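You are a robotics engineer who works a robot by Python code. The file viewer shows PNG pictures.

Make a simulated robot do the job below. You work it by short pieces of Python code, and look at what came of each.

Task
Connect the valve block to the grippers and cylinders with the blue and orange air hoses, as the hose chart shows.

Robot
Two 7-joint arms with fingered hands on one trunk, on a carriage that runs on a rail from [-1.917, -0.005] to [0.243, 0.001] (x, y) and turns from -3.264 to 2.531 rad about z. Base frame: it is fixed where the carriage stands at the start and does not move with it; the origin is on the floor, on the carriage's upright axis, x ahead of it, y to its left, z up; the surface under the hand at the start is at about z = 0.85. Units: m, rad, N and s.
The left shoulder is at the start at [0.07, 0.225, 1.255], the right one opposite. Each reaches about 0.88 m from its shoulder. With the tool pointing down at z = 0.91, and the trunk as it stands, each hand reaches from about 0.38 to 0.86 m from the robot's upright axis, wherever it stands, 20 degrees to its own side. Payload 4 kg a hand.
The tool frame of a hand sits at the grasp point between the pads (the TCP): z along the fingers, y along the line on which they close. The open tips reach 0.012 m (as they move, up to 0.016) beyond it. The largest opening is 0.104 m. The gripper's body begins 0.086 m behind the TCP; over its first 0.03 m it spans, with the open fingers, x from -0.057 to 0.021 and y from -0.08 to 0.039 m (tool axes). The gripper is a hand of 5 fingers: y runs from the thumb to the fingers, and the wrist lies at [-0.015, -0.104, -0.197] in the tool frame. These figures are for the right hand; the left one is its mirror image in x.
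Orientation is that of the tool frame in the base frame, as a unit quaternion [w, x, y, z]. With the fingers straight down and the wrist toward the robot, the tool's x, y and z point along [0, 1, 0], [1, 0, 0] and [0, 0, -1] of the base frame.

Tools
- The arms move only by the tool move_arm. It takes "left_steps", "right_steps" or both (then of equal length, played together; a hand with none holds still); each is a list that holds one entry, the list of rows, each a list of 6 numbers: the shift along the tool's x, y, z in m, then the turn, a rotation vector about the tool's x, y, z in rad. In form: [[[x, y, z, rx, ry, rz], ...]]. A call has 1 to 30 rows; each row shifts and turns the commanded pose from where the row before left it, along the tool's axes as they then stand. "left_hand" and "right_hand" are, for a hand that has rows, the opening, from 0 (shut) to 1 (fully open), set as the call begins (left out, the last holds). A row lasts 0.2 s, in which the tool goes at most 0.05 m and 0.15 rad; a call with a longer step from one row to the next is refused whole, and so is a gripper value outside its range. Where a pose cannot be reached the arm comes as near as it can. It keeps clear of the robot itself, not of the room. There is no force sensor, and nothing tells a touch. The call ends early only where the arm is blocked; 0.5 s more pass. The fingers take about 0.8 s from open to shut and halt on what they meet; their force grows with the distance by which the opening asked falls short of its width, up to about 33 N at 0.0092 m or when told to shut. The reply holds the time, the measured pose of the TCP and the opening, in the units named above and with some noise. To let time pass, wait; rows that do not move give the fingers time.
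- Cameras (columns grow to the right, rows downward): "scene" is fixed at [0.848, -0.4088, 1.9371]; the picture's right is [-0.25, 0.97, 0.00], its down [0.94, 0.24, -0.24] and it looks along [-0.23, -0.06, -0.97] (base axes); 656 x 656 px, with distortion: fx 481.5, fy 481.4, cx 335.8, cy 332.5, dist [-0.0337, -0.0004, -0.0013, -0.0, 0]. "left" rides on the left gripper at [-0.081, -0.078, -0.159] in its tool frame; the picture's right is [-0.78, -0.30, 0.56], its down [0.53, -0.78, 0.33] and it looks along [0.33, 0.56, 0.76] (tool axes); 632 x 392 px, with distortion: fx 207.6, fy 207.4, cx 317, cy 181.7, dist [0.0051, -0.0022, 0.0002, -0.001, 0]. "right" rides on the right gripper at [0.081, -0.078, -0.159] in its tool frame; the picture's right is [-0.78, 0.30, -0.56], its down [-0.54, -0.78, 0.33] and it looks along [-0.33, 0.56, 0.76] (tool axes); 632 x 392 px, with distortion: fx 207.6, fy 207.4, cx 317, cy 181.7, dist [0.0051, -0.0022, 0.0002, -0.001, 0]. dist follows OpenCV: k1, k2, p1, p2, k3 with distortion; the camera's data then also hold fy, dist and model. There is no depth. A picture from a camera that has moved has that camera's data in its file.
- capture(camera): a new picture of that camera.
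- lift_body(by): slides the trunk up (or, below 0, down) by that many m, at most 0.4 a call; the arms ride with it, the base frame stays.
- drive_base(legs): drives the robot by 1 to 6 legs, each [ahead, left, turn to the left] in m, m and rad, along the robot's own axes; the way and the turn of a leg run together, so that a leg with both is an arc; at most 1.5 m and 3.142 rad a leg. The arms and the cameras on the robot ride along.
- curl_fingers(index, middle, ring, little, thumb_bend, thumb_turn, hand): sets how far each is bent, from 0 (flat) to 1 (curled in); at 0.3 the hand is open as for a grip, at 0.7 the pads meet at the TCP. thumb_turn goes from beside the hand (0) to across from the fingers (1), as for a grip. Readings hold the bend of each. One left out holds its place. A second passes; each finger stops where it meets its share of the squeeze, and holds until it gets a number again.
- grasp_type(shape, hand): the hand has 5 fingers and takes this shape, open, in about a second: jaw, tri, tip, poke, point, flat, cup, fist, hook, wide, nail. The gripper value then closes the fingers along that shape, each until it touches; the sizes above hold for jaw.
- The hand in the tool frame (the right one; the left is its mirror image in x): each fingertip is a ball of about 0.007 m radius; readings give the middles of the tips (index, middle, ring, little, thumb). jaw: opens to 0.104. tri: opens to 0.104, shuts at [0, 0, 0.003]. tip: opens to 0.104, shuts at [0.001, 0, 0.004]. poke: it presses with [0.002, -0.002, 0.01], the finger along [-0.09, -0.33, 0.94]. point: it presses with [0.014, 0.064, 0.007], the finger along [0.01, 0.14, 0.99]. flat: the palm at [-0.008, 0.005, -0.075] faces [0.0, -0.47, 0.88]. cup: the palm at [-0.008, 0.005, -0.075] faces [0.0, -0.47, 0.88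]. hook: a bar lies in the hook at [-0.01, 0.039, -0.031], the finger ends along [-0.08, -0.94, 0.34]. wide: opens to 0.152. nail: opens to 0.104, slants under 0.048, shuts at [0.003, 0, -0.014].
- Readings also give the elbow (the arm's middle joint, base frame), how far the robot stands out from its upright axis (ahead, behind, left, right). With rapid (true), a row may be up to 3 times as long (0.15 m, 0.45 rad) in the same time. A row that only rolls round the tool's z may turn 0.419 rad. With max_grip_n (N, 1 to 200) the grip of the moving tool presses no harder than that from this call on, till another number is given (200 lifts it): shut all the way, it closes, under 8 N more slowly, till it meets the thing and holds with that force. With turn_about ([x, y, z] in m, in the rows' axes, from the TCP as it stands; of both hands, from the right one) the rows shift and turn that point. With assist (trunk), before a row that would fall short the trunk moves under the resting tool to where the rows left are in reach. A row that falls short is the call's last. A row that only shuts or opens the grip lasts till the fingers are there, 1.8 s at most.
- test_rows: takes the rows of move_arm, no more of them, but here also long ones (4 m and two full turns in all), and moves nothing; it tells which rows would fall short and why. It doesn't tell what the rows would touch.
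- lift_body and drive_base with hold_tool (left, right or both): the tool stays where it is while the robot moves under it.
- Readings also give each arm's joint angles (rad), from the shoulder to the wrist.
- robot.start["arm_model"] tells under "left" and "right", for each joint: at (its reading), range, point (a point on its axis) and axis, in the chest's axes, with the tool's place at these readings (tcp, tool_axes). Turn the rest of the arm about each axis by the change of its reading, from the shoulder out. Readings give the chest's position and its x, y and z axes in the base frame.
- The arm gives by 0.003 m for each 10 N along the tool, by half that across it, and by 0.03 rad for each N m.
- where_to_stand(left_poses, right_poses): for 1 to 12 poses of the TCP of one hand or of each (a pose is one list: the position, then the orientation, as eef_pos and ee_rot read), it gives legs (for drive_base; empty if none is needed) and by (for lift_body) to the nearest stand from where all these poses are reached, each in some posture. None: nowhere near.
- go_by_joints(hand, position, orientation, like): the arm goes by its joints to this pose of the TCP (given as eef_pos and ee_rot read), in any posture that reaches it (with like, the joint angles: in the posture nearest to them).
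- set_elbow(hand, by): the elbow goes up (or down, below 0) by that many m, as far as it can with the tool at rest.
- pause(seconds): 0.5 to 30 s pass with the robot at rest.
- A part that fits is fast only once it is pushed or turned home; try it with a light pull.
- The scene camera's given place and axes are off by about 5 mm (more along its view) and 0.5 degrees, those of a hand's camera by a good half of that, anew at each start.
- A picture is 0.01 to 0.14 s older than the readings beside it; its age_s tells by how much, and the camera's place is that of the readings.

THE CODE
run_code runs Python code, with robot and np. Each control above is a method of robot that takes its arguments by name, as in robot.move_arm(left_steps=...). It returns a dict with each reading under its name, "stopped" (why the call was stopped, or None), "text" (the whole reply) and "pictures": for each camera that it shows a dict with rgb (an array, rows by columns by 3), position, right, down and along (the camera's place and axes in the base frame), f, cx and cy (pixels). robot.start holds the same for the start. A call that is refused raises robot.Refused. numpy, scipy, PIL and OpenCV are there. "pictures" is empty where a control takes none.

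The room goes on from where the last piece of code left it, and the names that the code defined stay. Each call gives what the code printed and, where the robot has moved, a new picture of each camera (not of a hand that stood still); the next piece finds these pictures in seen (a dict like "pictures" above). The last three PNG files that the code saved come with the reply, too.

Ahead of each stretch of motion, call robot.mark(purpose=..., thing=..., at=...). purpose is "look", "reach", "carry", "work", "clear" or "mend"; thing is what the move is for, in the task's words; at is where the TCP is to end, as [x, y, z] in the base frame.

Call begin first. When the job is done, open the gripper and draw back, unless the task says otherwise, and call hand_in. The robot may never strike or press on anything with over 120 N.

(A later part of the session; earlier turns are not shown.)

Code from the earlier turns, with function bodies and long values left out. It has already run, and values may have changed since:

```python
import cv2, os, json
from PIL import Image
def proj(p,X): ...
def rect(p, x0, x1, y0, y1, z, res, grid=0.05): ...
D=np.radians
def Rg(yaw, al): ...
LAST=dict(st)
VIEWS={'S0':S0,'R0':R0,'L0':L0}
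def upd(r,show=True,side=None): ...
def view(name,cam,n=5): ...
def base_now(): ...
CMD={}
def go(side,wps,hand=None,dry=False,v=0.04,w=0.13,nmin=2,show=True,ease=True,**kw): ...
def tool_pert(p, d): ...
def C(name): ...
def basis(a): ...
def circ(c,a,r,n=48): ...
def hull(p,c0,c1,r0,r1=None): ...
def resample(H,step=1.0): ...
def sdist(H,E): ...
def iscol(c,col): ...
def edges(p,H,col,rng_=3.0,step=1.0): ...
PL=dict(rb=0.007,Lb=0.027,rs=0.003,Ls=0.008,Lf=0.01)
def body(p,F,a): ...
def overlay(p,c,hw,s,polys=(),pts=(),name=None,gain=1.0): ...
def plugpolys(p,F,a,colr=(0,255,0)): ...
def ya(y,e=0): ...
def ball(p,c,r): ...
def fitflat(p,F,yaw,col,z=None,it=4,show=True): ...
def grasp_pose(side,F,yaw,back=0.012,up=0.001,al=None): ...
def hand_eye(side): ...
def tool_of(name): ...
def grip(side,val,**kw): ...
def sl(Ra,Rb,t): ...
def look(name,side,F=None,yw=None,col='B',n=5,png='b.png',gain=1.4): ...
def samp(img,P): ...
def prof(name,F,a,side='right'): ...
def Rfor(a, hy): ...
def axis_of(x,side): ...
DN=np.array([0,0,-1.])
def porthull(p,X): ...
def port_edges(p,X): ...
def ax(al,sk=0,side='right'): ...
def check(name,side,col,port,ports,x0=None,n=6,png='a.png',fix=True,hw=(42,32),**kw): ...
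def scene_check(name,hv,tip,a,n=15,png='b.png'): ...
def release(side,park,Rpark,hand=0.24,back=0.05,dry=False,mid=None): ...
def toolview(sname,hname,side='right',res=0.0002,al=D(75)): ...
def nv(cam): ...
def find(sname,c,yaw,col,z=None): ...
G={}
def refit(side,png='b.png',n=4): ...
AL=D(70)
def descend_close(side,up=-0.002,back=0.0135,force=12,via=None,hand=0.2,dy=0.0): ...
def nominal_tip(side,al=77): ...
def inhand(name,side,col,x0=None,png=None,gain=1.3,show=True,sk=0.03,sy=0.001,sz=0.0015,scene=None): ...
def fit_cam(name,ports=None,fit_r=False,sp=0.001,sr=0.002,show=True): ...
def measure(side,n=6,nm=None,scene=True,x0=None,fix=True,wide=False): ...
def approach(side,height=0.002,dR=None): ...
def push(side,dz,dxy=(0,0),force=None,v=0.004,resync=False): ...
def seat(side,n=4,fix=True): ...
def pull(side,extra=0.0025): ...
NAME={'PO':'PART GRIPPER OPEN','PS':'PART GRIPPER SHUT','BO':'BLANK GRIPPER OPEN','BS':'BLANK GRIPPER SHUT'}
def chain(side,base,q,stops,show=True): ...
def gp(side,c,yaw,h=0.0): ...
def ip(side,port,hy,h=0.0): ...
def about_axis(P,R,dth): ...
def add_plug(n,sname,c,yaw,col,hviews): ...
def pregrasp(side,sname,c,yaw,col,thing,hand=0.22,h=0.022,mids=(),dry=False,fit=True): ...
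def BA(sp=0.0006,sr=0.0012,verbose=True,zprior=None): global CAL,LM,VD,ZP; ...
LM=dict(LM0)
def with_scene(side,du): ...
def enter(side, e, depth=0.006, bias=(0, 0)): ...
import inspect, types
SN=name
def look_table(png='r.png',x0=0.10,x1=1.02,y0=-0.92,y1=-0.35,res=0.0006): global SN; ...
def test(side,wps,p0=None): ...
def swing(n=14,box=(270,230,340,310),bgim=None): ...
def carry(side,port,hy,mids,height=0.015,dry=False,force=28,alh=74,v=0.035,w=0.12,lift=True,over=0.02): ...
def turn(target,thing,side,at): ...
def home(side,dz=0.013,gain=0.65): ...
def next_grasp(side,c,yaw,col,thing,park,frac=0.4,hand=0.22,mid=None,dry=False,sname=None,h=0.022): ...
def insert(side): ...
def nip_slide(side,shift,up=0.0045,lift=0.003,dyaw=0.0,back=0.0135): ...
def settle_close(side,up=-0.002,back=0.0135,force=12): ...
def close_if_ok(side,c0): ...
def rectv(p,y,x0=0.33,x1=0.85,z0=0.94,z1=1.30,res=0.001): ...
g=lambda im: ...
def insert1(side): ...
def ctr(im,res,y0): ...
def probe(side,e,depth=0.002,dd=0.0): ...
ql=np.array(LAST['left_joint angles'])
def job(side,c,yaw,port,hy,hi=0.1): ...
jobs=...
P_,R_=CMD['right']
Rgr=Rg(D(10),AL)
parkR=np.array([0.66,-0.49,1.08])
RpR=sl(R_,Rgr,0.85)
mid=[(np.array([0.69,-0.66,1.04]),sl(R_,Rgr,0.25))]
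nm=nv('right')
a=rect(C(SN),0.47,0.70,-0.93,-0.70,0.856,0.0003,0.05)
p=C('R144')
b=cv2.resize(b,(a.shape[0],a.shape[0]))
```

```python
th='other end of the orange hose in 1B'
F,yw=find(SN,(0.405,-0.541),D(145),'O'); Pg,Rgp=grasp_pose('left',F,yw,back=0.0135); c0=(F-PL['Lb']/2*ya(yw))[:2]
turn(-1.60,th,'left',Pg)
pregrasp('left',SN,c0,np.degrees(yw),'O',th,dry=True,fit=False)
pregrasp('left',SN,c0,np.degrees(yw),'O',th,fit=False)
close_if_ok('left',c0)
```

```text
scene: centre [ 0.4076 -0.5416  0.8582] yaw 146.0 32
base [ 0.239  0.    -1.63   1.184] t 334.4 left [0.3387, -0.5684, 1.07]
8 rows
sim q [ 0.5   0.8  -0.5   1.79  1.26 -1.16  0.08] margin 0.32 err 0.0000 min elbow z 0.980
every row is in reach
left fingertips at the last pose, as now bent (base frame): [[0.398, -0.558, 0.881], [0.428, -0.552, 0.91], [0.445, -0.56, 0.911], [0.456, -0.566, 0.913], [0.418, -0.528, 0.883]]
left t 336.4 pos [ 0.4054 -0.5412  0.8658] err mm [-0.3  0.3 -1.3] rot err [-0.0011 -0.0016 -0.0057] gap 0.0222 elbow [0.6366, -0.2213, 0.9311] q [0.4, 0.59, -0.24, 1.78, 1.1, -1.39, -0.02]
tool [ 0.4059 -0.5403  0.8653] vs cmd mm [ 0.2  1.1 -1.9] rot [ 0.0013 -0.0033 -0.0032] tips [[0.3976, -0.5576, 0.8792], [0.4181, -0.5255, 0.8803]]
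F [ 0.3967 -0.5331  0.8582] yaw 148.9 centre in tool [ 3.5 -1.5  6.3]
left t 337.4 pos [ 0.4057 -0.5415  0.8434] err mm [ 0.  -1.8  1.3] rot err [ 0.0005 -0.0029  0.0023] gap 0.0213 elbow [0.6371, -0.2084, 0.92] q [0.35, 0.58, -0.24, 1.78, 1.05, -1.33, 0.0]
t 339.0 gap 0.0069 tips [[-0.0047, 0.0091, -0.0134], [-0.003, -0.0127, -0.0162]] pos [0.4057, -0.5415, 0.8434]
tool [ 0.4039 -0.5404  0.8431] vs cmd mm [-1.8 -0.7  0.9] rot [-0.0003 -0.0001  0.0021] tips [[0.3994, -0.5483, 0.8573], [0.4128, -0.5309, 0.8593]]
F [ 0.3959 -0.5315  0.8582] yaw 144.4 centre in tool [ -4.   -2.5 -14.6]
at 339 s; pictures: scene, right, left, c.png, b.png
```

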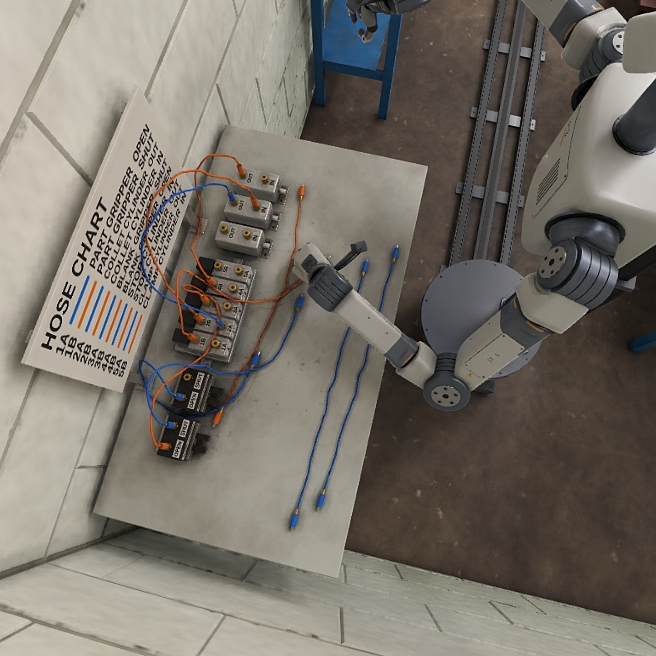

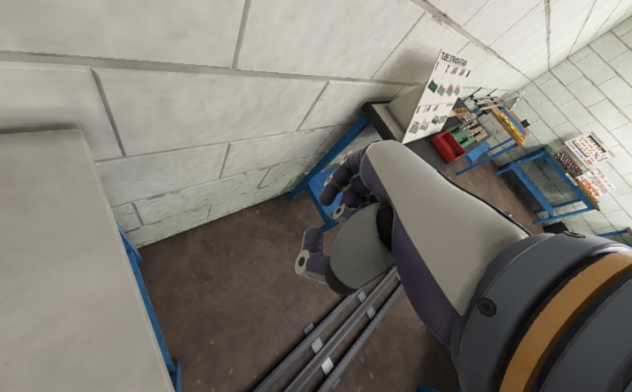

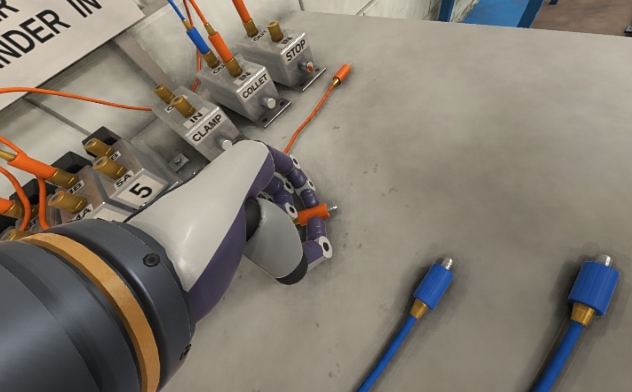

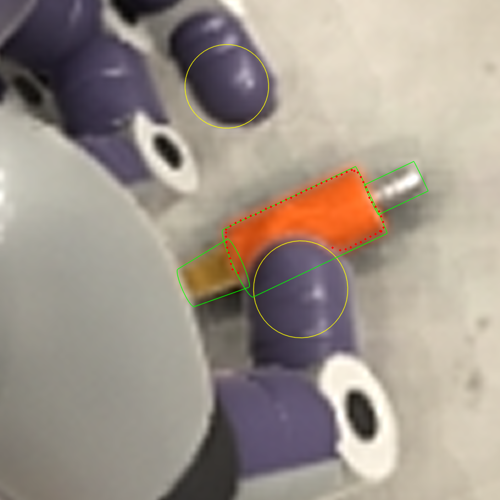

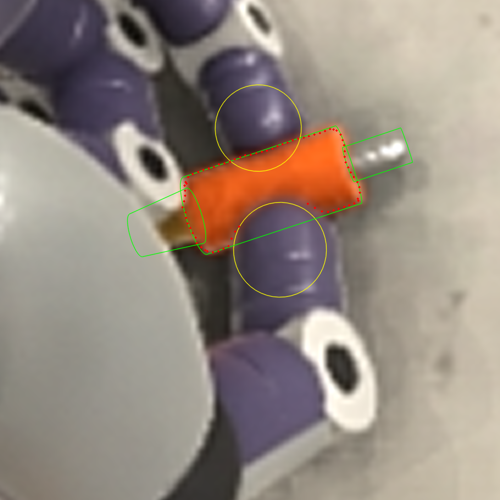

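```python
mids=[(0.43,-0.56,1.05,0.2),(0.53,-0.63,1.26,0.55),(0.68,-0.74,1.31,0.9),(0.755,-0.795,1.24,1.0),(0.758,-0.78,1.14,1.0),(0.756,-0.735,1.05,1.0),(0.756,-0.74,0.985,1.0)]
carry('left','PS',-78,mids,dry=True,over=0.006)
Pi,Ri_=ip('left','PS',-78,0.015)
P0,R0=CMD['left']; wp=[(np.array(m[:3]),sl(R0,Ri_,m[3])) for m in mids]+[(Pi,Ri_),(Pi-[0,0,0.035],Ri_)]
test('left',wp); q=chain('left',base_now(),np.array(LAST['left_joint angles']),[(str(i),[w]) for i,w in enumerate(wp)])
```

```text
sim q [ 0.72  0.74  0.    0.81  1.75 -0.94 -2.68] margin 0.33 err 0.0000 min elbow z 0.930
28 rows: every row is in reach
29 rows: every row is in reach
  0      [ 0.8  0.8 -0.4  2.   1.2 -1.5  0.1] margin 0.51 err 0.000 elbow [ 0.69 -0.28  1.04] min z 0.93 6
  1      [ 1.4  0.9 -0.6  1.6  1.3 -1.5 -0.5] margin 0.51 err 0.000 elbow [ 0.71 -0.31  1.17] min z 1.05 7
  2      [ 1.5  0.9 -0.6  1.1  1.5 -1.2 -1.6] margin 0.58 err 0.000 elbow [ 0.71 -0.31  1.18] min z 1.17 6
  3      [ 1.4  0.9 -0.5  0.7  1.6 -1.1 -2.2] margin 0.65 err 0.000 elbow [ 0.69 -0.33  1.17] min z 1.17 4
  4      [ 1.1  0.9 -0.3  0.9  1.7 -1.  -2.3] margin 0.70 err 0.000 elbow [ 0.71 -0.3   1.1 ] min z 1.10 4
  5      [ 0.6  1.  -0.1  1.1  1.8 -0.9 -2.4] margin 0.65 err 0.000 elbow [ 0.73 -0.24  1.04] min z 1.04 4
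  6      [ 0.6  0.8 -0.   1.   1.8 -0.9 -2.5] margin 0.49 err 0.000 elbow [ 0.7  -0.24  1.01] min z 1.01 3
  7      [ 0.7  0.7  0.   0.8  1.8 -0.9 -2.7] margin 0.33 err 0.000 elbow [ 0.68 -0.28  1.01] min z 1.01 2
  8      [ 0.7  0.7  0.1  0.7  1.7 -1.  -2.8] margin 0.22 err 0.000 elbow [ 0.67 -0.28  1.  ] min z 1.00 2
at 339 s; pictures: scene
```

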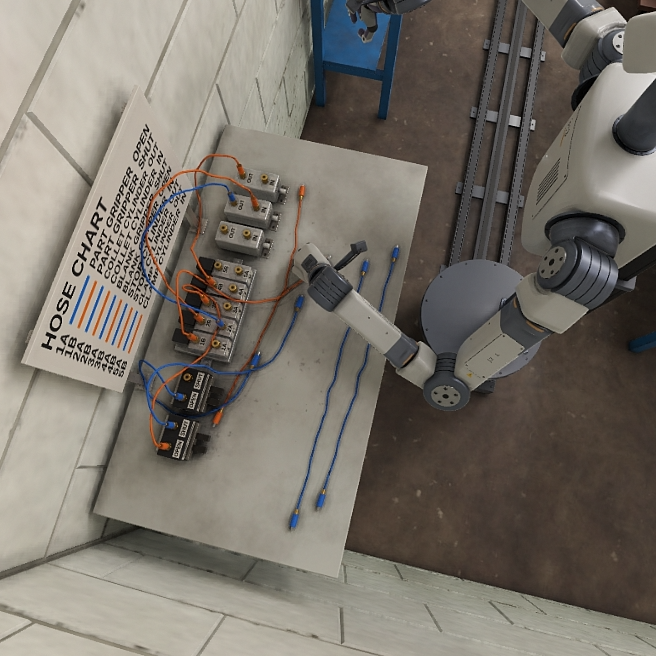

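```python
robot.mark(purpose='carry',thing='orange hose from 1B to PART GRIPPER SHUT',at=Pi.round(3).tolist())
wp=[(P0+[0,0,0.025],R0)]+[(np.array(m[:3]),sl(R0,Ri_,m[3])) for m in [(0.43,-0.56,1.05,0.2),(0.53,-0.63,1.28,0.55),(0.67,-0.71,1.37,0.9),(0.755,-0.79,1.30,1.0)]]
test('left',wp)
go('left',wp,v=0.038,w=0.12,hand=0.0,max_grip_n=28)
look_table(y0=-1.1)
```

```text
20 rows: every row is in reach
left t 344.2 pos [ 0.7584 -0.79    1.2991] err mm [ 3.4  0.  -0.9] rot err [-0.0011  0.0018  0.0072] gap 0.0048 elbow [0.6702, -0.3522, 1.2103] q [1.6, 0.74, -0.23, 0.56, 1.29, -1.24, -2.24]
at 344 s; pictures: scene, left, r.png
```

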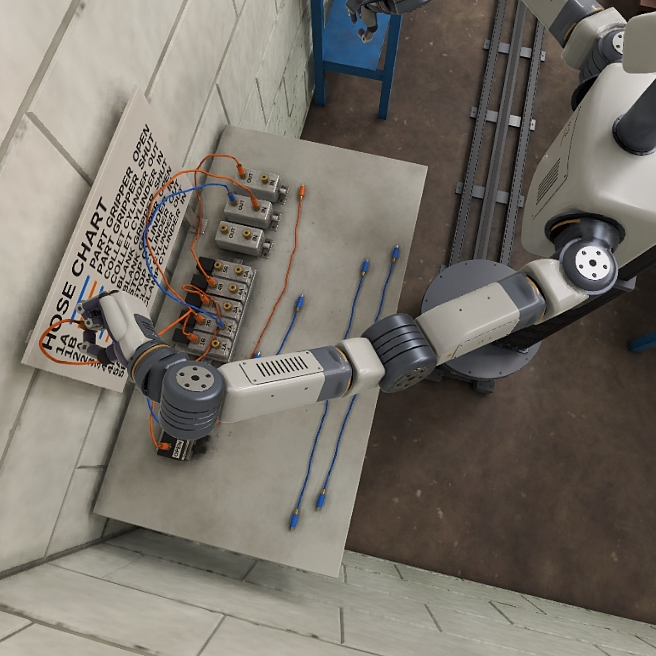

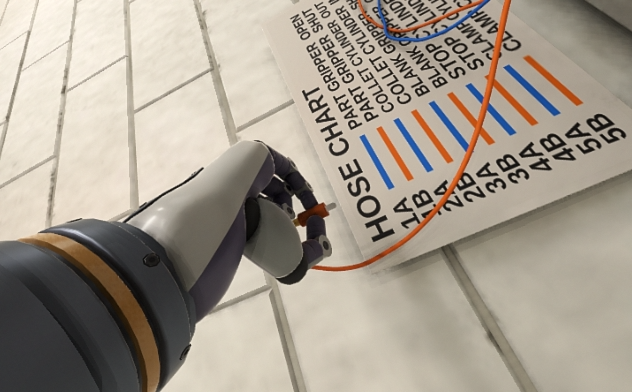

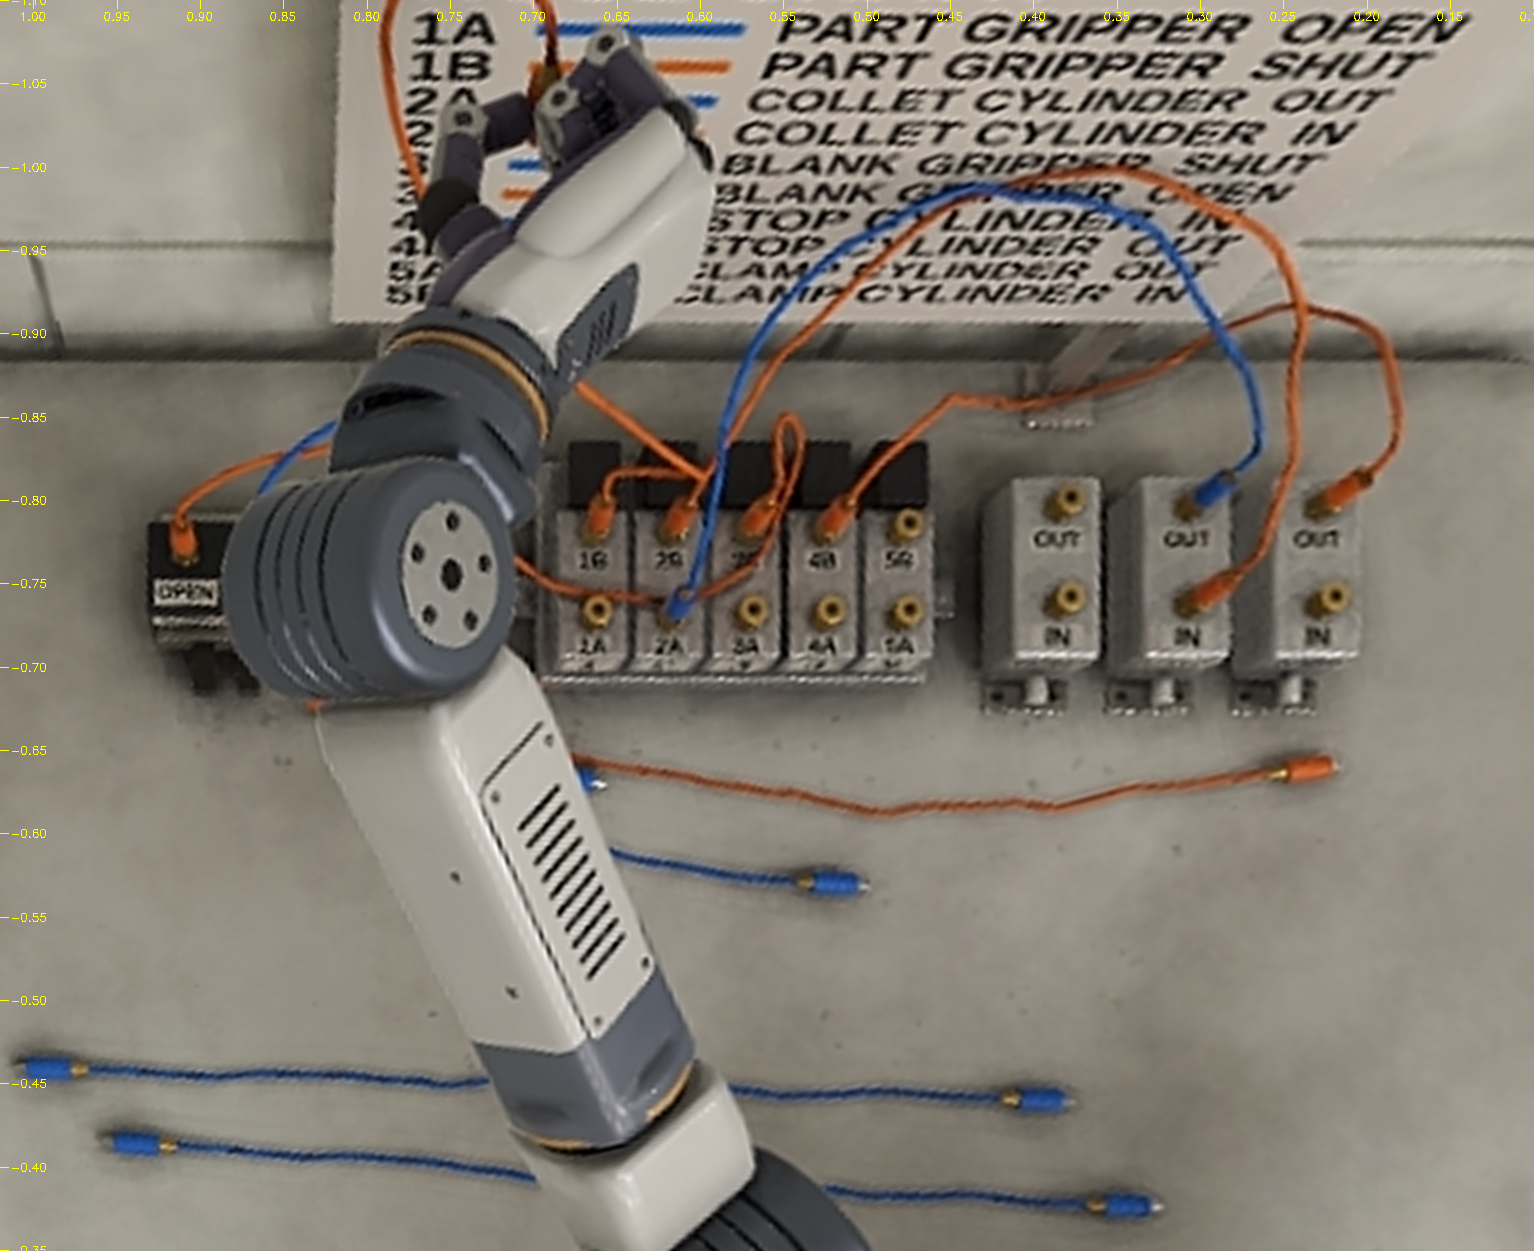

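```python
carry('left','PS',-78,[(0.758,-0.79,1.16,1.0),(0.756,-0.735,1.055,1.0),(0.756,-0.74,0.985,1.0)],lift=False,v=0.03,over=0.006)
e=measure('left',wide=True); look_table(y0=-1.0)
```

```text
left t 347.7 pos [ 0.7596 -0.7677  0.9576] err mm [ 1.8 -0.6  2.2] rot err [-0.0006 -0.0001  0.0072] gap 0.0047 elbow [0.6648, -0.2835, 0.9996] q [0.73, 0.69, 0.14, 0.82, 1.6, -0.99, -2.66]
L131 cam fix [ 1.   2.8 -3.5 -1.7 -0.3  3.4] bias 0.17 {'5B': (12, 0.28), '4A': (31, 0.19), '1B': (16, 0.18), '1A': (23, 0.35), 'PS': (41, 0.25), 'PO': (26, 0.08), 'BS': (31, 0.36)}
L131 centre [ -2.3  -1.3 -12.4] alpha 71.4 skew -0.1 bias -0.32 tip [-23.4  -1.3  -5.3] tips [[-3.8, 8.3, -13.7], [-3.4, -11.8, -14.9]] axis [ 0.009 -0.042 -0.999] cost 14
tool vs cmd [0.  0.3 2.6] | tip - port [-0.1 -2.4 18.5] lateral 0.4 depth 2.3 gap 0.0047
at 349 s; pictures: scene, left, a.png, r.png
```

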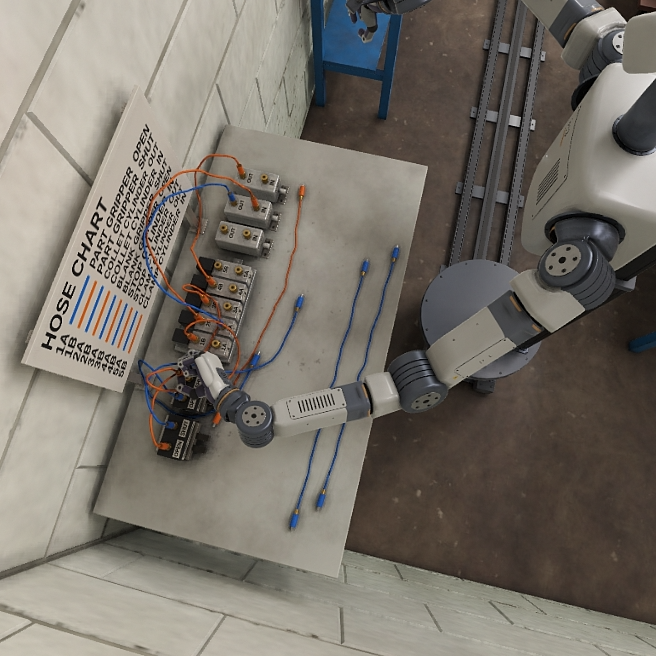

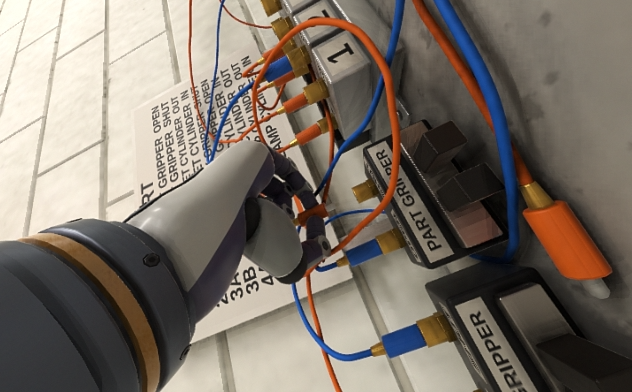

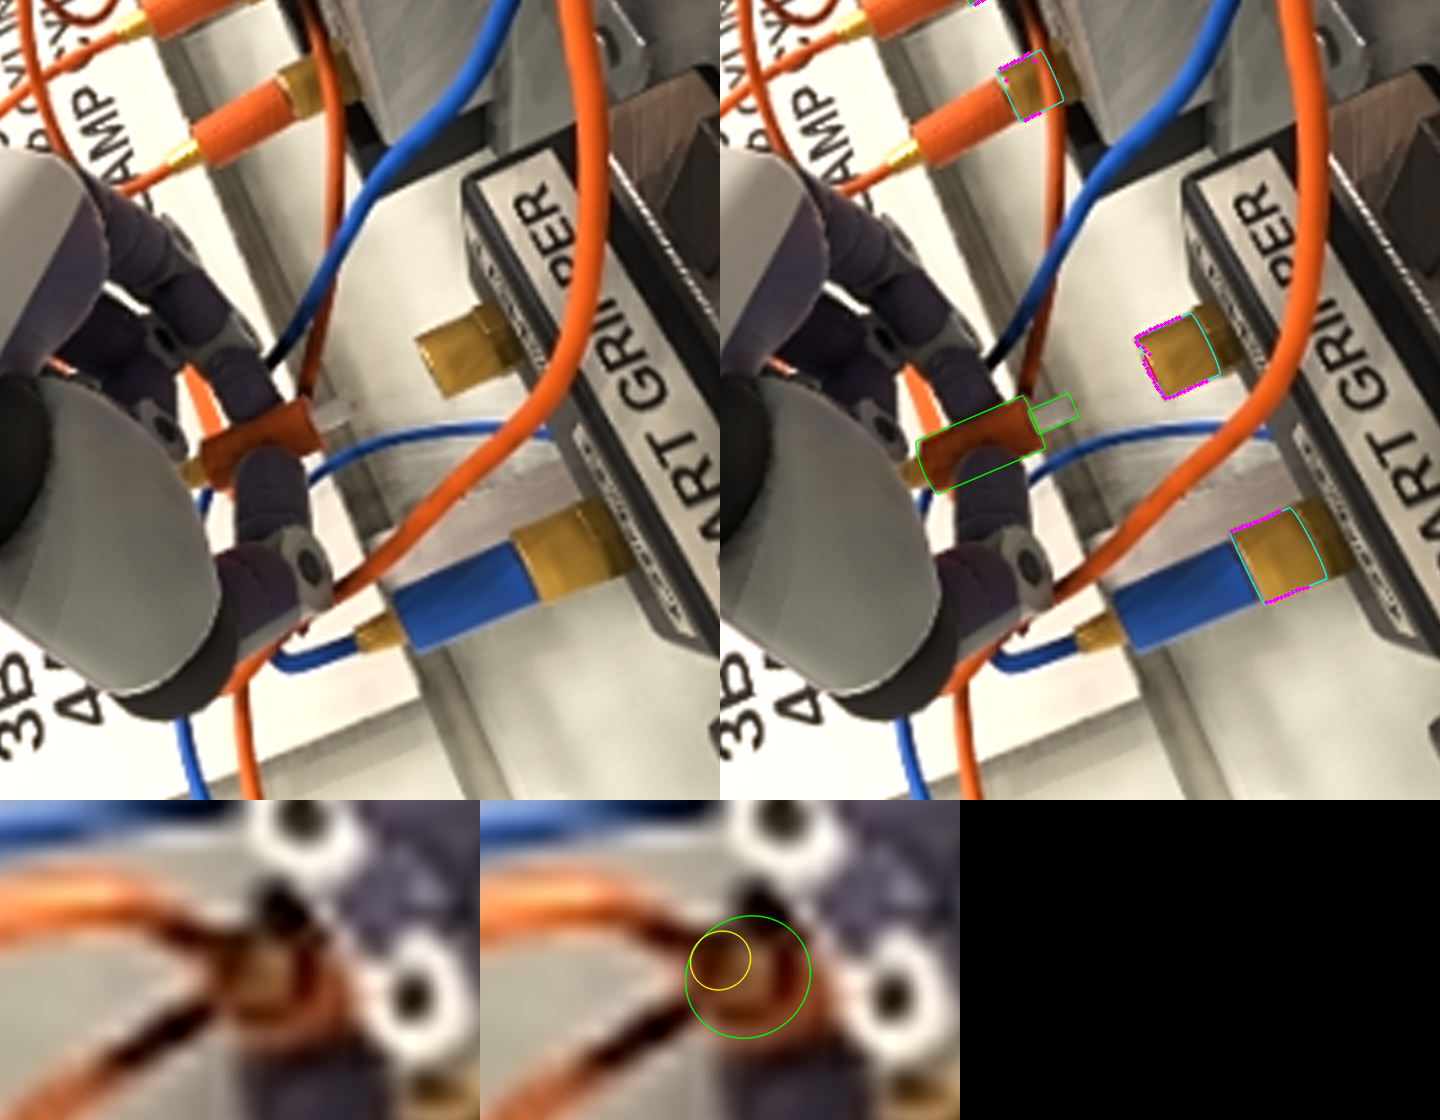

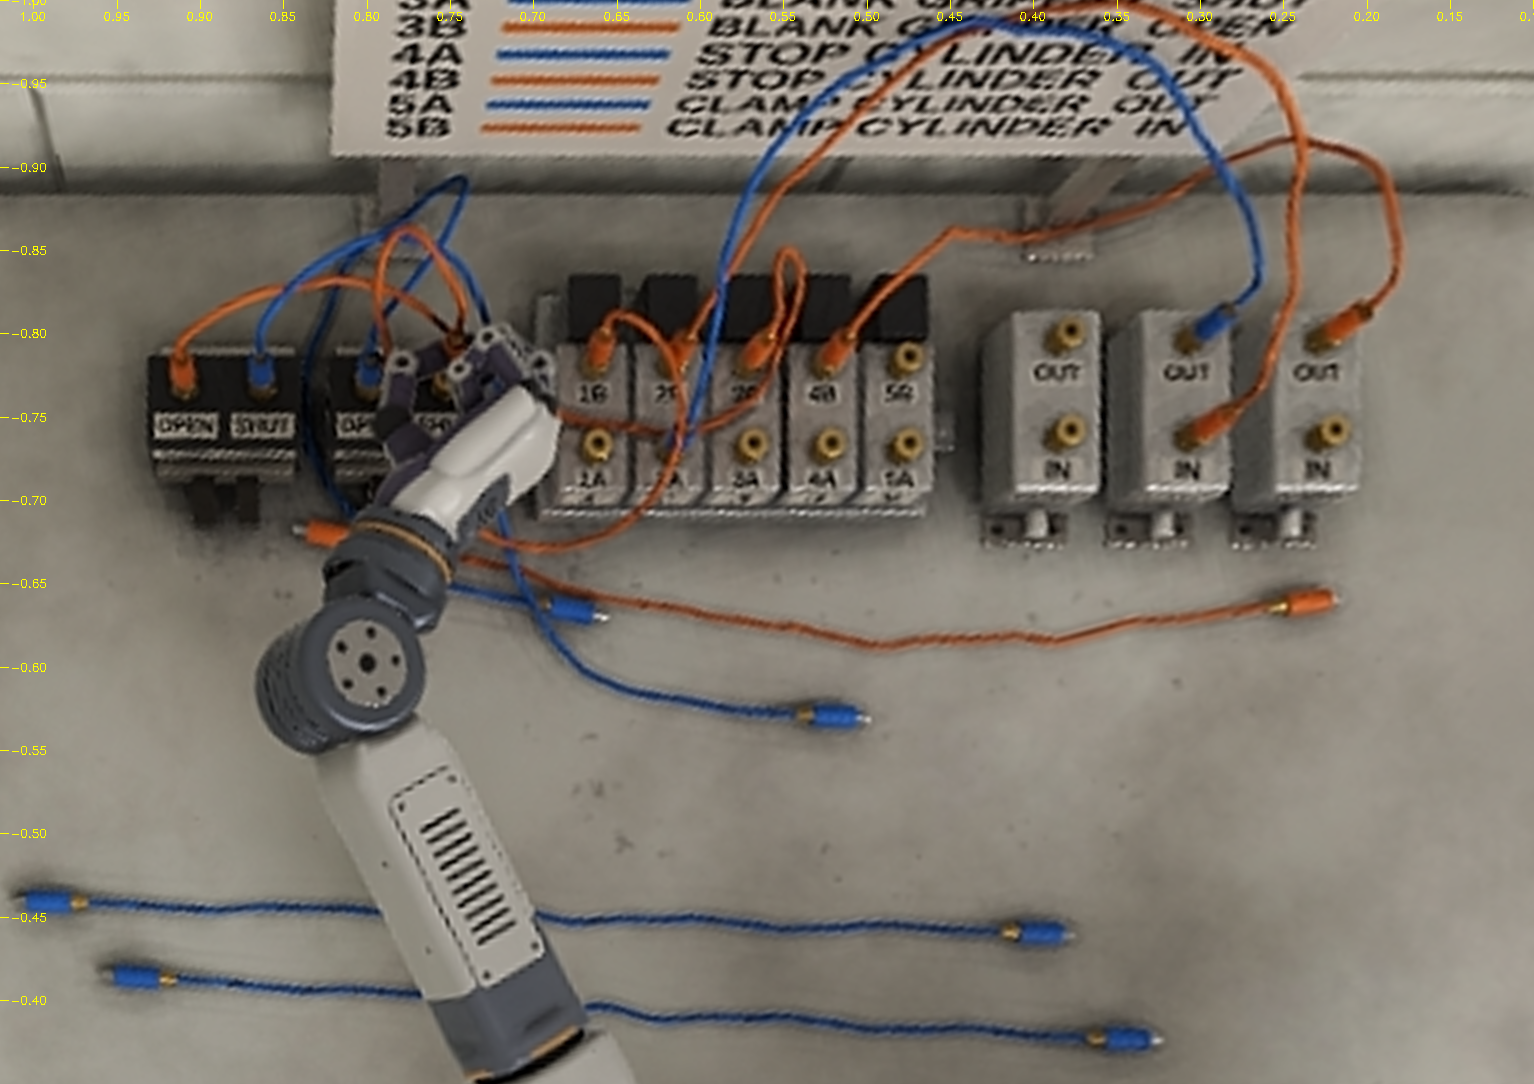

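```python
def losv(side):
    p=C(G['view']); los=LM[G['port']]-p['position']; los[2]=0; los/=np.linalg.norm(los); return los,np.cross([0,0,1],los)
def insert(side,bias=0.0007):
    port=G['port']
    robot.mark(purpose='work',thing='push the %s plug into %s'%('blue' if G['col']=='B' else 'orange',NAME.get(port,port)),at=(CMD[side][0]-[0,0,0.028]).round(3).tolist())
    tip0=G['tip'].copy(); los,lat=losv(side)
    t_,R_=tool_of(G['view']); CMD[side]=(t_,R_); Pt=LM[port]+[0,0,0.003]-bias*los-R_@tip0
    go(side,[(Pt+[0,0,0.005],R_),(Pt,R_)],v=0.008,nmin=1)
    e=measure(side,x0=G['x'],scene=False); t_,R_=tool_of(G['view']); los,lat=losv(side)
    d1=e@los; d0=(R_@tip0+t_-LM[port])@los; dm=0.6*d1+0.4*d0+bias; print('depth now %.1f, by first fit %.1f -> %.1f'%(d1*1e3,d0*1e3,dm*1e3))
    if abs(dm)>0.0035 or abs(e@lat)>0.003 or not(0<e[2]<0.006): print('check'); return False
    e=probe(side,e,0.0032,dd=-dm); Image.open('a.png').save('b.png')
    if e[2]>-0.0013: print('not entered'); return False
    grip_=33; t_,R_=tool_of(G['view']); ab=R_@G['a']; d=0.022*ab[:2]*0.8
    P_,Rc=CMD[side]; wp=[P_+[d[0]*0.7,d[1]*0.7,-0.0025],P_+[d[0],d[1],-0.006],P_+[d[0],d[1],-0.011],P_+[d[0],d[1],-0.0158]]
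    rows=[]; pp=P_
    for w in wp: rows.append([float(v) for v in Rc.T@(w-pp)]+[0.,0.,0.]); pp=w
    r=upd(robot.move_arm(**{side+'_steps':[rows],side+'_hand':0.0},max_grip_n=grip_),show=False); CMD[side]=(pp,Rc)
    if r.get('stopped'): print(r['text'])
    xa,ia=seat(side)
    if xa[0]>0.0012: print('not yet home'); Image.fromarray(ia).save('a.png'); return False
    ok,ib=pull(side); Image.fromarray(np.hstack([ia,ib])).save('a.png'); print('holds' if ok else 'CAME UP'); return ok
ok=insert('left')
```

```text
left t 350.1 pos [ 0.7588 -0.7644  0.9411] err mm [ 0.7 -0.7 -1.4] rot err [-0.0021 -0.0032  0.0035] gap 0.0049 elbow [0.6615, -0.282, 0.9991] q [0.71, 0.67, 0.15, 0.8, 1.61, -0.99, -2.7]
L132 cam fix [ 0.3  2.  -3.6 -1.2 -0.4  3.2] bias 0.16 {'5B': (10, 0.18), '4A': (32, 0.21), '3A': (22, 0.23), '1B': (17, 0.2), '1A': (39, 0.31), 'PS': (39, 0.19), 'PO': (25, 0.13), 'BS': (29, 0.34)}
L132 centre [ -2.9  -1.7 -12.9] alpha 76.1 skew -1.9 bias -0.32 tip [-24.5  -2.5  -7.5] tips [[-3.8, 8.3, -13.7], [-3.4, -11.8, -14.9]] axis [ 0.022  0.044 -0.999] cost 9
tool vs cmd [-0.9 -0.7 -0.9] | tip - port [-0.1  2.6  1.7] lateral -0.7 depth -2.5 gap 0.0049
depth now -2.5, by first fit 0.2 -> -0.7
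L133 cam fix [ 0.1  2.6 -3.7 -1.5  0.5  3.4] bias 0.17 {'5B': (9, 0.14), '4A': (33, 0.23), '3A': (23, 0.26), '1B': (17, 0.27), '1A': (40, 0.31), 'PS': (40, 0.19), 'PO': (24, 0.13), 'BS': (31, 0.43)}
L133 centre [ -2.8  -1.8 -13.1] alpha 74.4 skew -1.9 bias -0.29 tip [-24.2  -2.5  -7.1] tips [[-3.8, 8.3, -13.7], [-1.7, -12.1, -15.1]] axis [ 0.027  0.013 -1.   ] cost 9
tool vs cmd [-0.3 -0.1  2. ] | tip - port [ 0.2  1.2 -1.1] lateral -0.1 depth -1.2 gap 0.0048
not entered
at 351 s; pictures: scene, left, a.png, b.png
```

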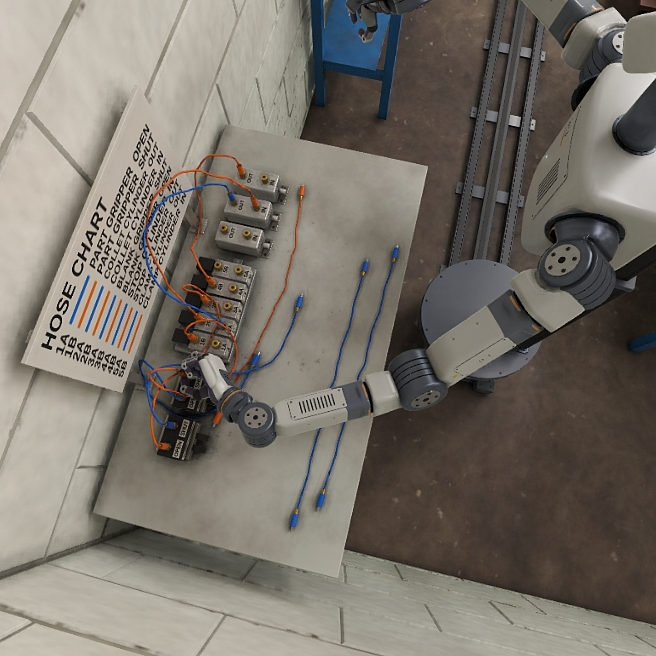

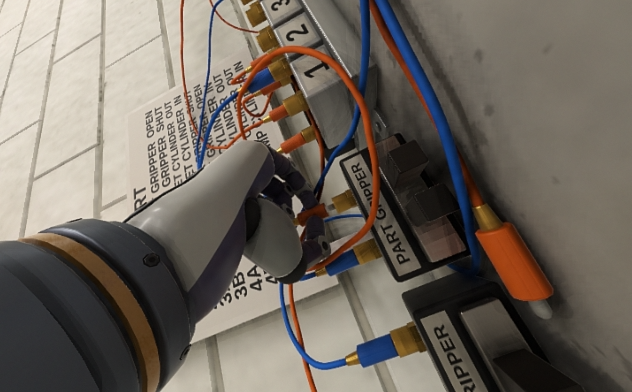

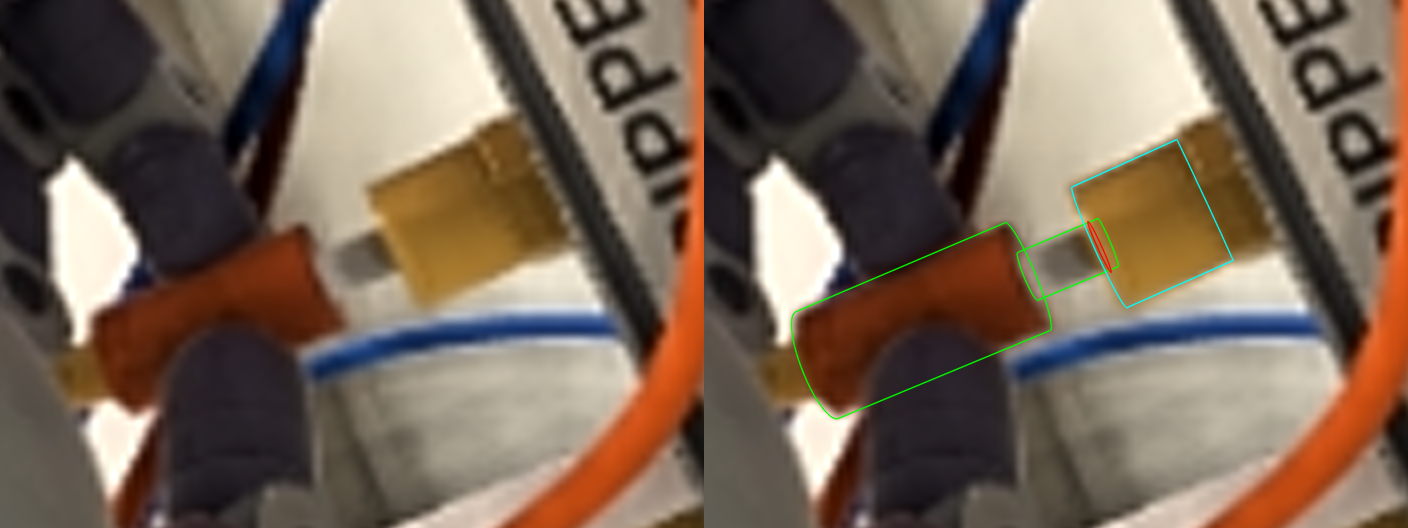

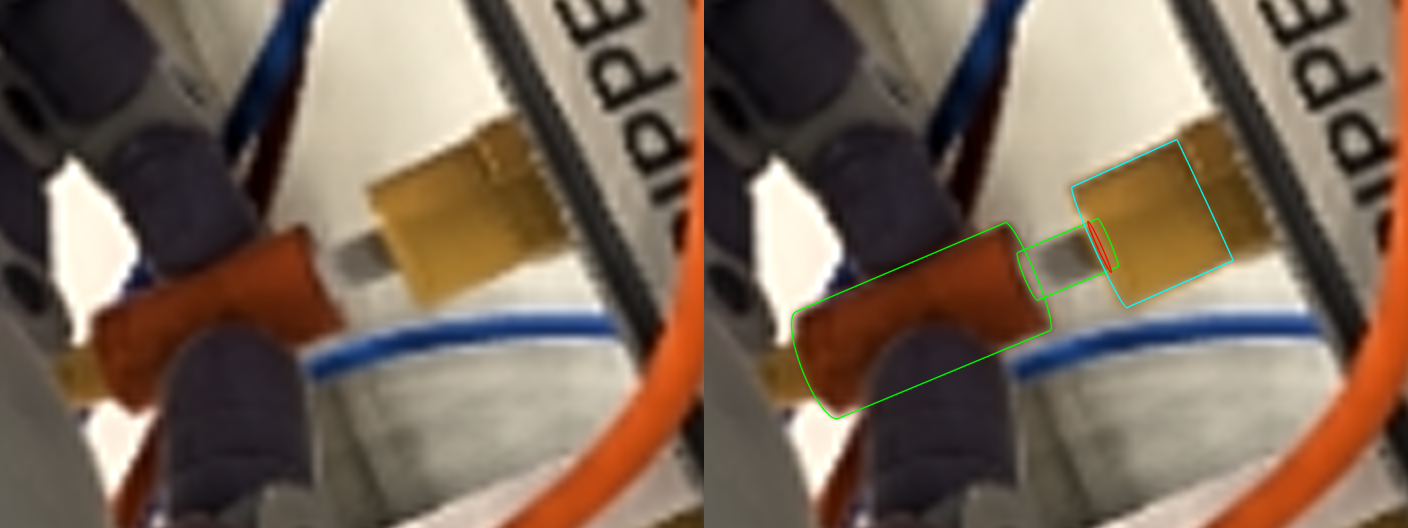

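```python
def topcheck(port,hz,png='a.png',n=16,sn=None):
    sn=sn or nv('scene'); 
    if sn not in VIEWS: view(sn,'scene',n)
    S=C(sn); X=LM[port]+[0,0,hz+PL['Ls']+PL['Lb']]; top=proj(S,X)
    j0=overlay(S,top,(12,9),24,gain=1.8); j1=overlay(S,top,(12,9),24,[(proj(S,circ(X,DN,PL['rb'])),(0,255,0)),(proj(S,circ(X+[0,0,PL['Lf']],DN,0.0025)),(255,255,0))],gain=1.8)
    return np.hstack([j0,j1]),sn
a,sn=topcheck('PS',-0.0011); b,_=topcheck('PO',-PL['Ls'],sn=sn); c,_=topcheck('1B',-PL['Ls'],sn=sn)
Image.fromarray(np.vstack([a,b,c])).save('a.png')
```

```text
at 351 s; pictures: a.png
```

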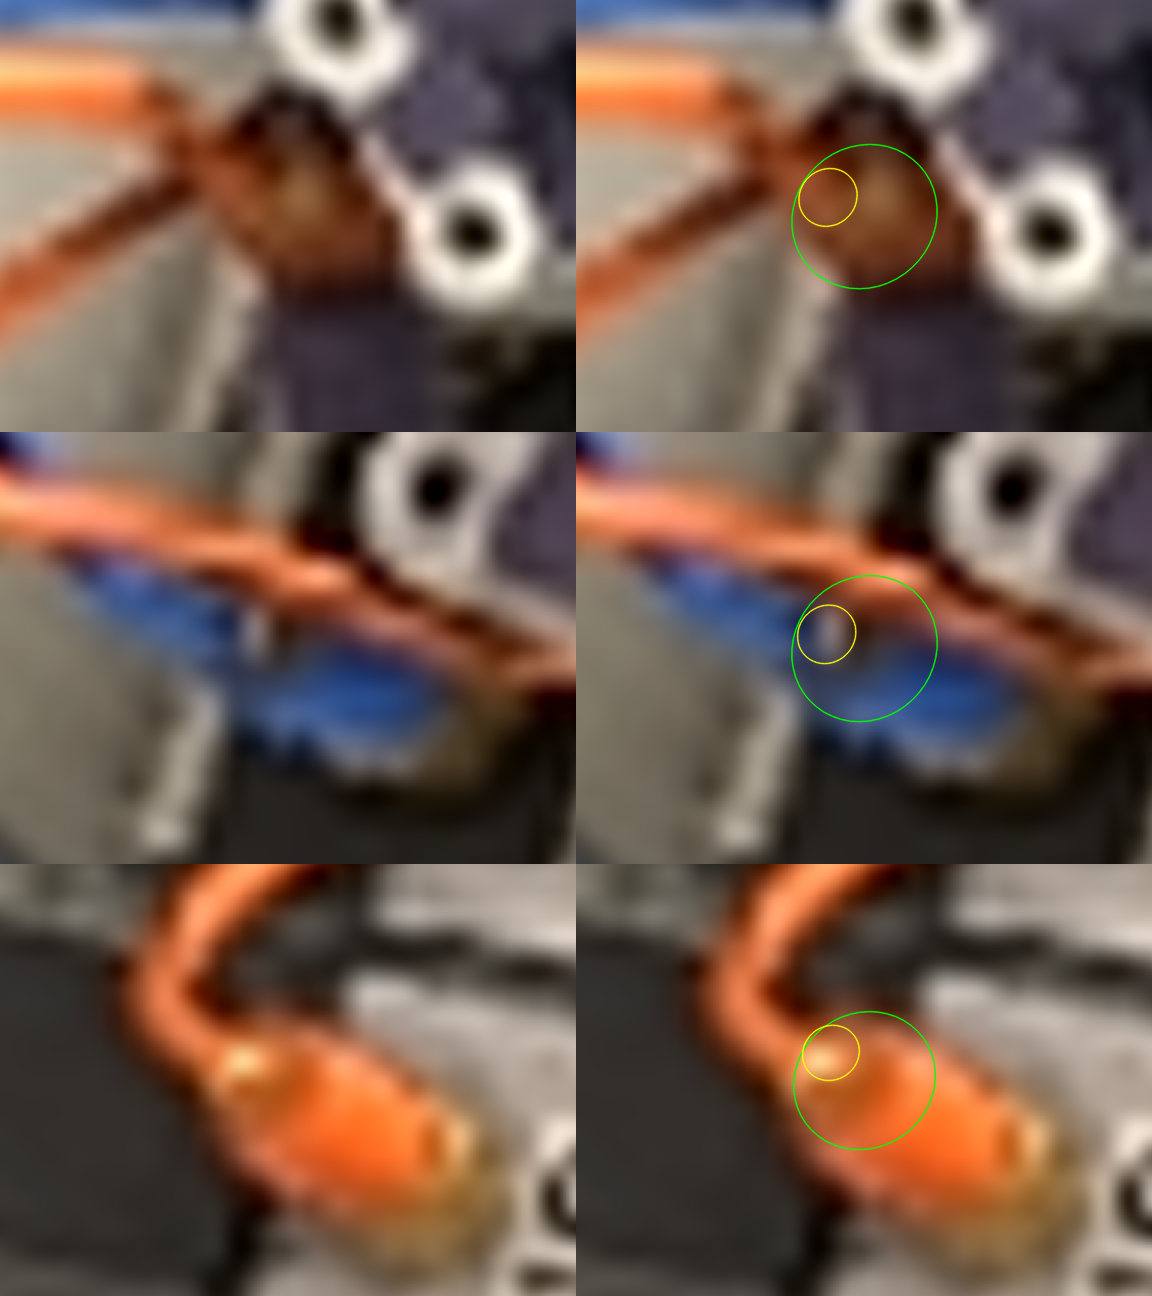

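```python
push('left',0.003,dxy=(0.0003,-0.0005),force=33,v=0.002)
e=measure('left',scene=False,x0=G['x'],n=6)
```

```text
left t 351.6 pos [ 0.7595 -0.7659  0.9363] err mm [ 1.4 -0.2  2.6] rot err [-0.0021 -0.002   0.0036] gap 0.0038 elbow [0.6626, -0.2848, 0.9964] q [0.72, 0.67, 0.16, 0.77, 1.62, -0.99, -2.72]
L134 cam fix [ 0.1  1.7 -2.9 -1.5 -0.2  3.1] bias 0.13 {'5B': (10, 0.16), '4A': (34, 0.2), '3A': (24, 0.25), '1B': (18, 0.08), '1A': (39, 0.29), 'PS': (40, 0.18), 'PO': (25, 0.13), 'BS': (30, 0.42)}
L134 centre [ -2.   -1.6 -12.8] alpha 71.8 skew -1.5 bias -0.29 tip [-23.1  -2.2  -5.9] tips [[-3.6, 7.8, -13.0], [-1.7, -12.1, -15.1]] axis [ 0.031 -0.033 -0.999] cost 8
tool vs cmd [-0.9  0.5  3.1] | tip - port [-0.  -0.3 -2.2] lateral 0.0 depth 0.3 gap 0.0038
at 352 s; pictures: scene, a.png
```

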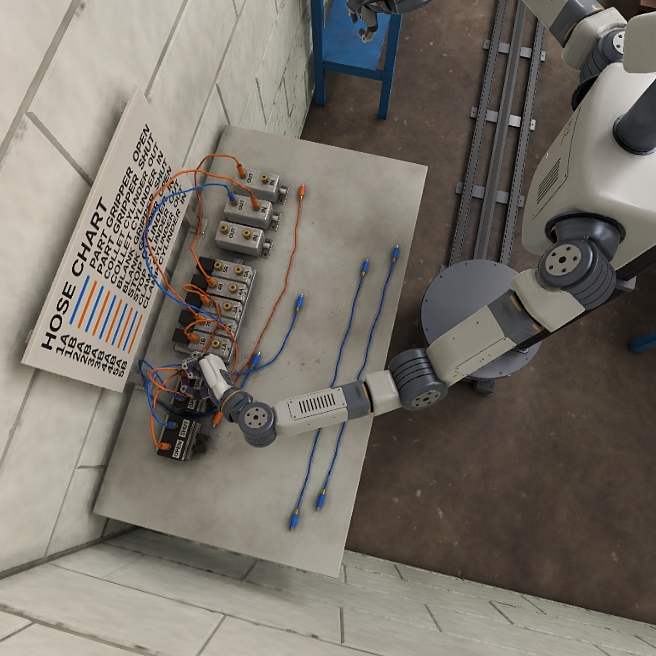

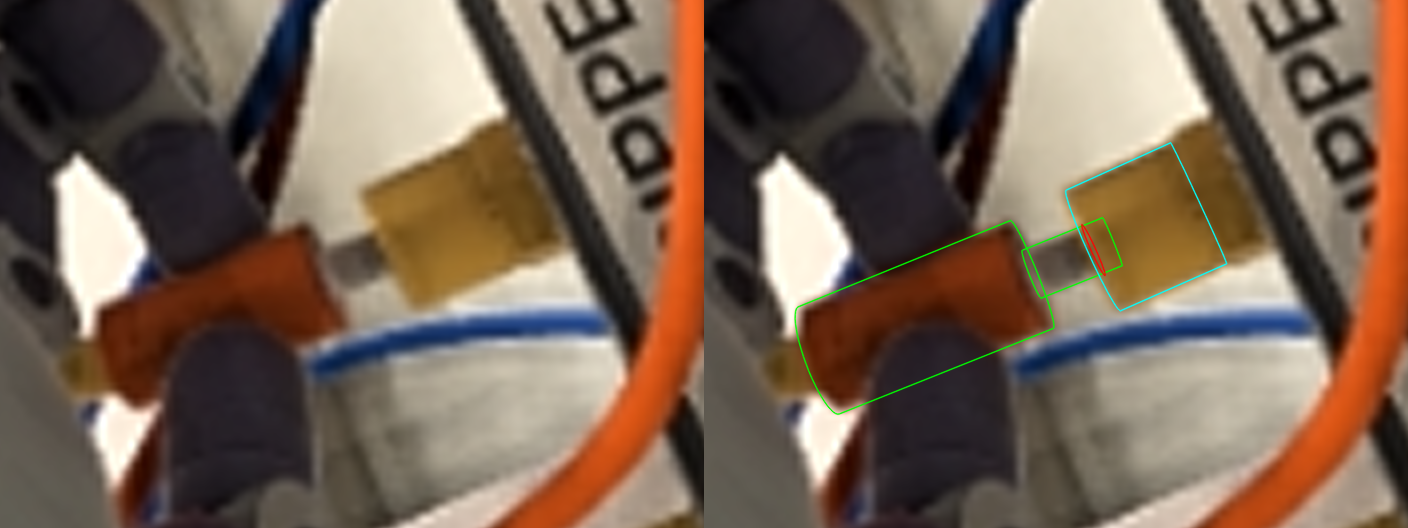

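```python
ok=home('left')
src=inspect.getsource(insert).replace("probe(side,e,0.0032,dd=-dm)","probe(side,e,0.0042,dd=-dm)").replace("e[2]>-0.0013","e[2]>-0.0011").replace("-0.0158]","-0.0148]").replace("-0.011]","-0.0102]"); exec(src)
```

```text
L135 gap at port mm 4.6, side 0.5, lean -5.3 deg tool vs cmd [-1.9  1.  11.9] gap 0.0035
not yet home
at 352 s; pictures: scene, left, a.png
```

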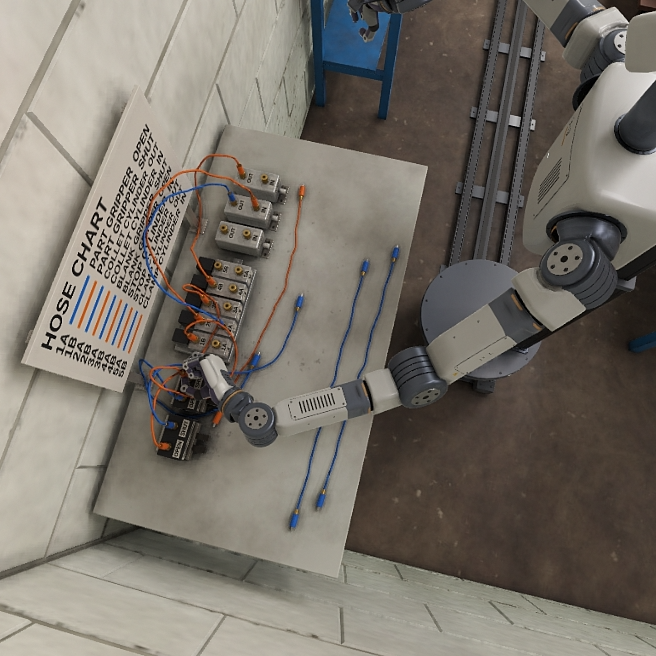

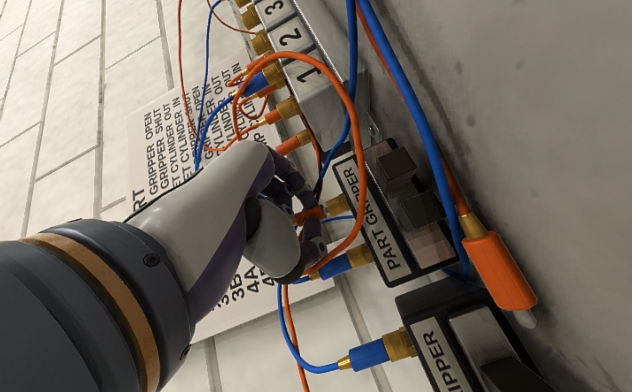

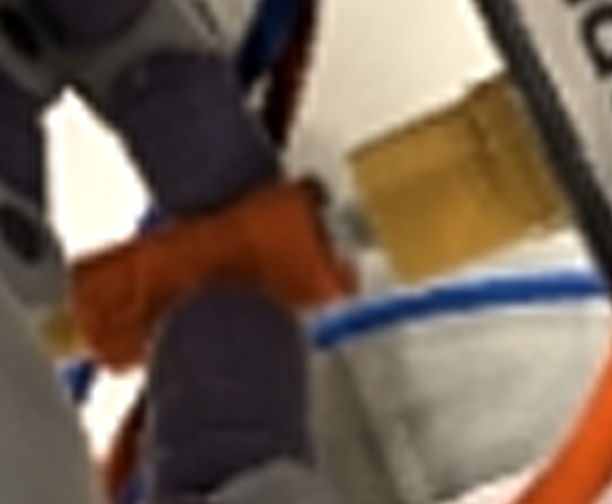

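```python
a,sn=topcheck('PS',-0.0049); p=C(G['view']); t_,R_=tool_of(G['view'])
print('cam',p['position'],'tool',t_,'tips',(R_@p['tips'][[0,4]].T).T+t_, p['tips'][[0,4]])
x,tip,a_,im=inhand(G['view'],'left','O',G['x'],sk=0.1); print((R_@tip+t_-LM['PS'])*1e3)
b=overlay(p,(315,225),(72,60),8,gain=1.7)
Image.fromarray(np.vstack([a,b])).save('a.png')
S=C(sn); Image.fromarray(overlay(S,proj(S,LM['PS']),(45,40),12,gain=1.5)).save('b.png')
```

```text
cam [ 0.79854064 -0.57594684  0.896877  ] tool [ 0.75665841 -0.76523681  0.9326127 ] tips [[ 0.74583499 -0.75357545  0.93231913]
 [ 0.76389787 -0.74801484  0.93689104]] [[-0.004   0.0081 -0.0131]
 [ 0.0001 -0.0107 -0.0159]]
L135 centre [ -0.4  -1.1 -12.9] alpha 76.0 skew -6.5 bias -0.31 tip [-21.8  -3.6  -7.6] tips [[-4.0, 8.1, -13.1], [0.1, -10.7, -15.9]] axis [ 0.099  0.048 -0.994] cost 9
[ 0.52474741  1.06694864 -4.8411742 ]
at 352 s; pictures: a.png, b.png
```

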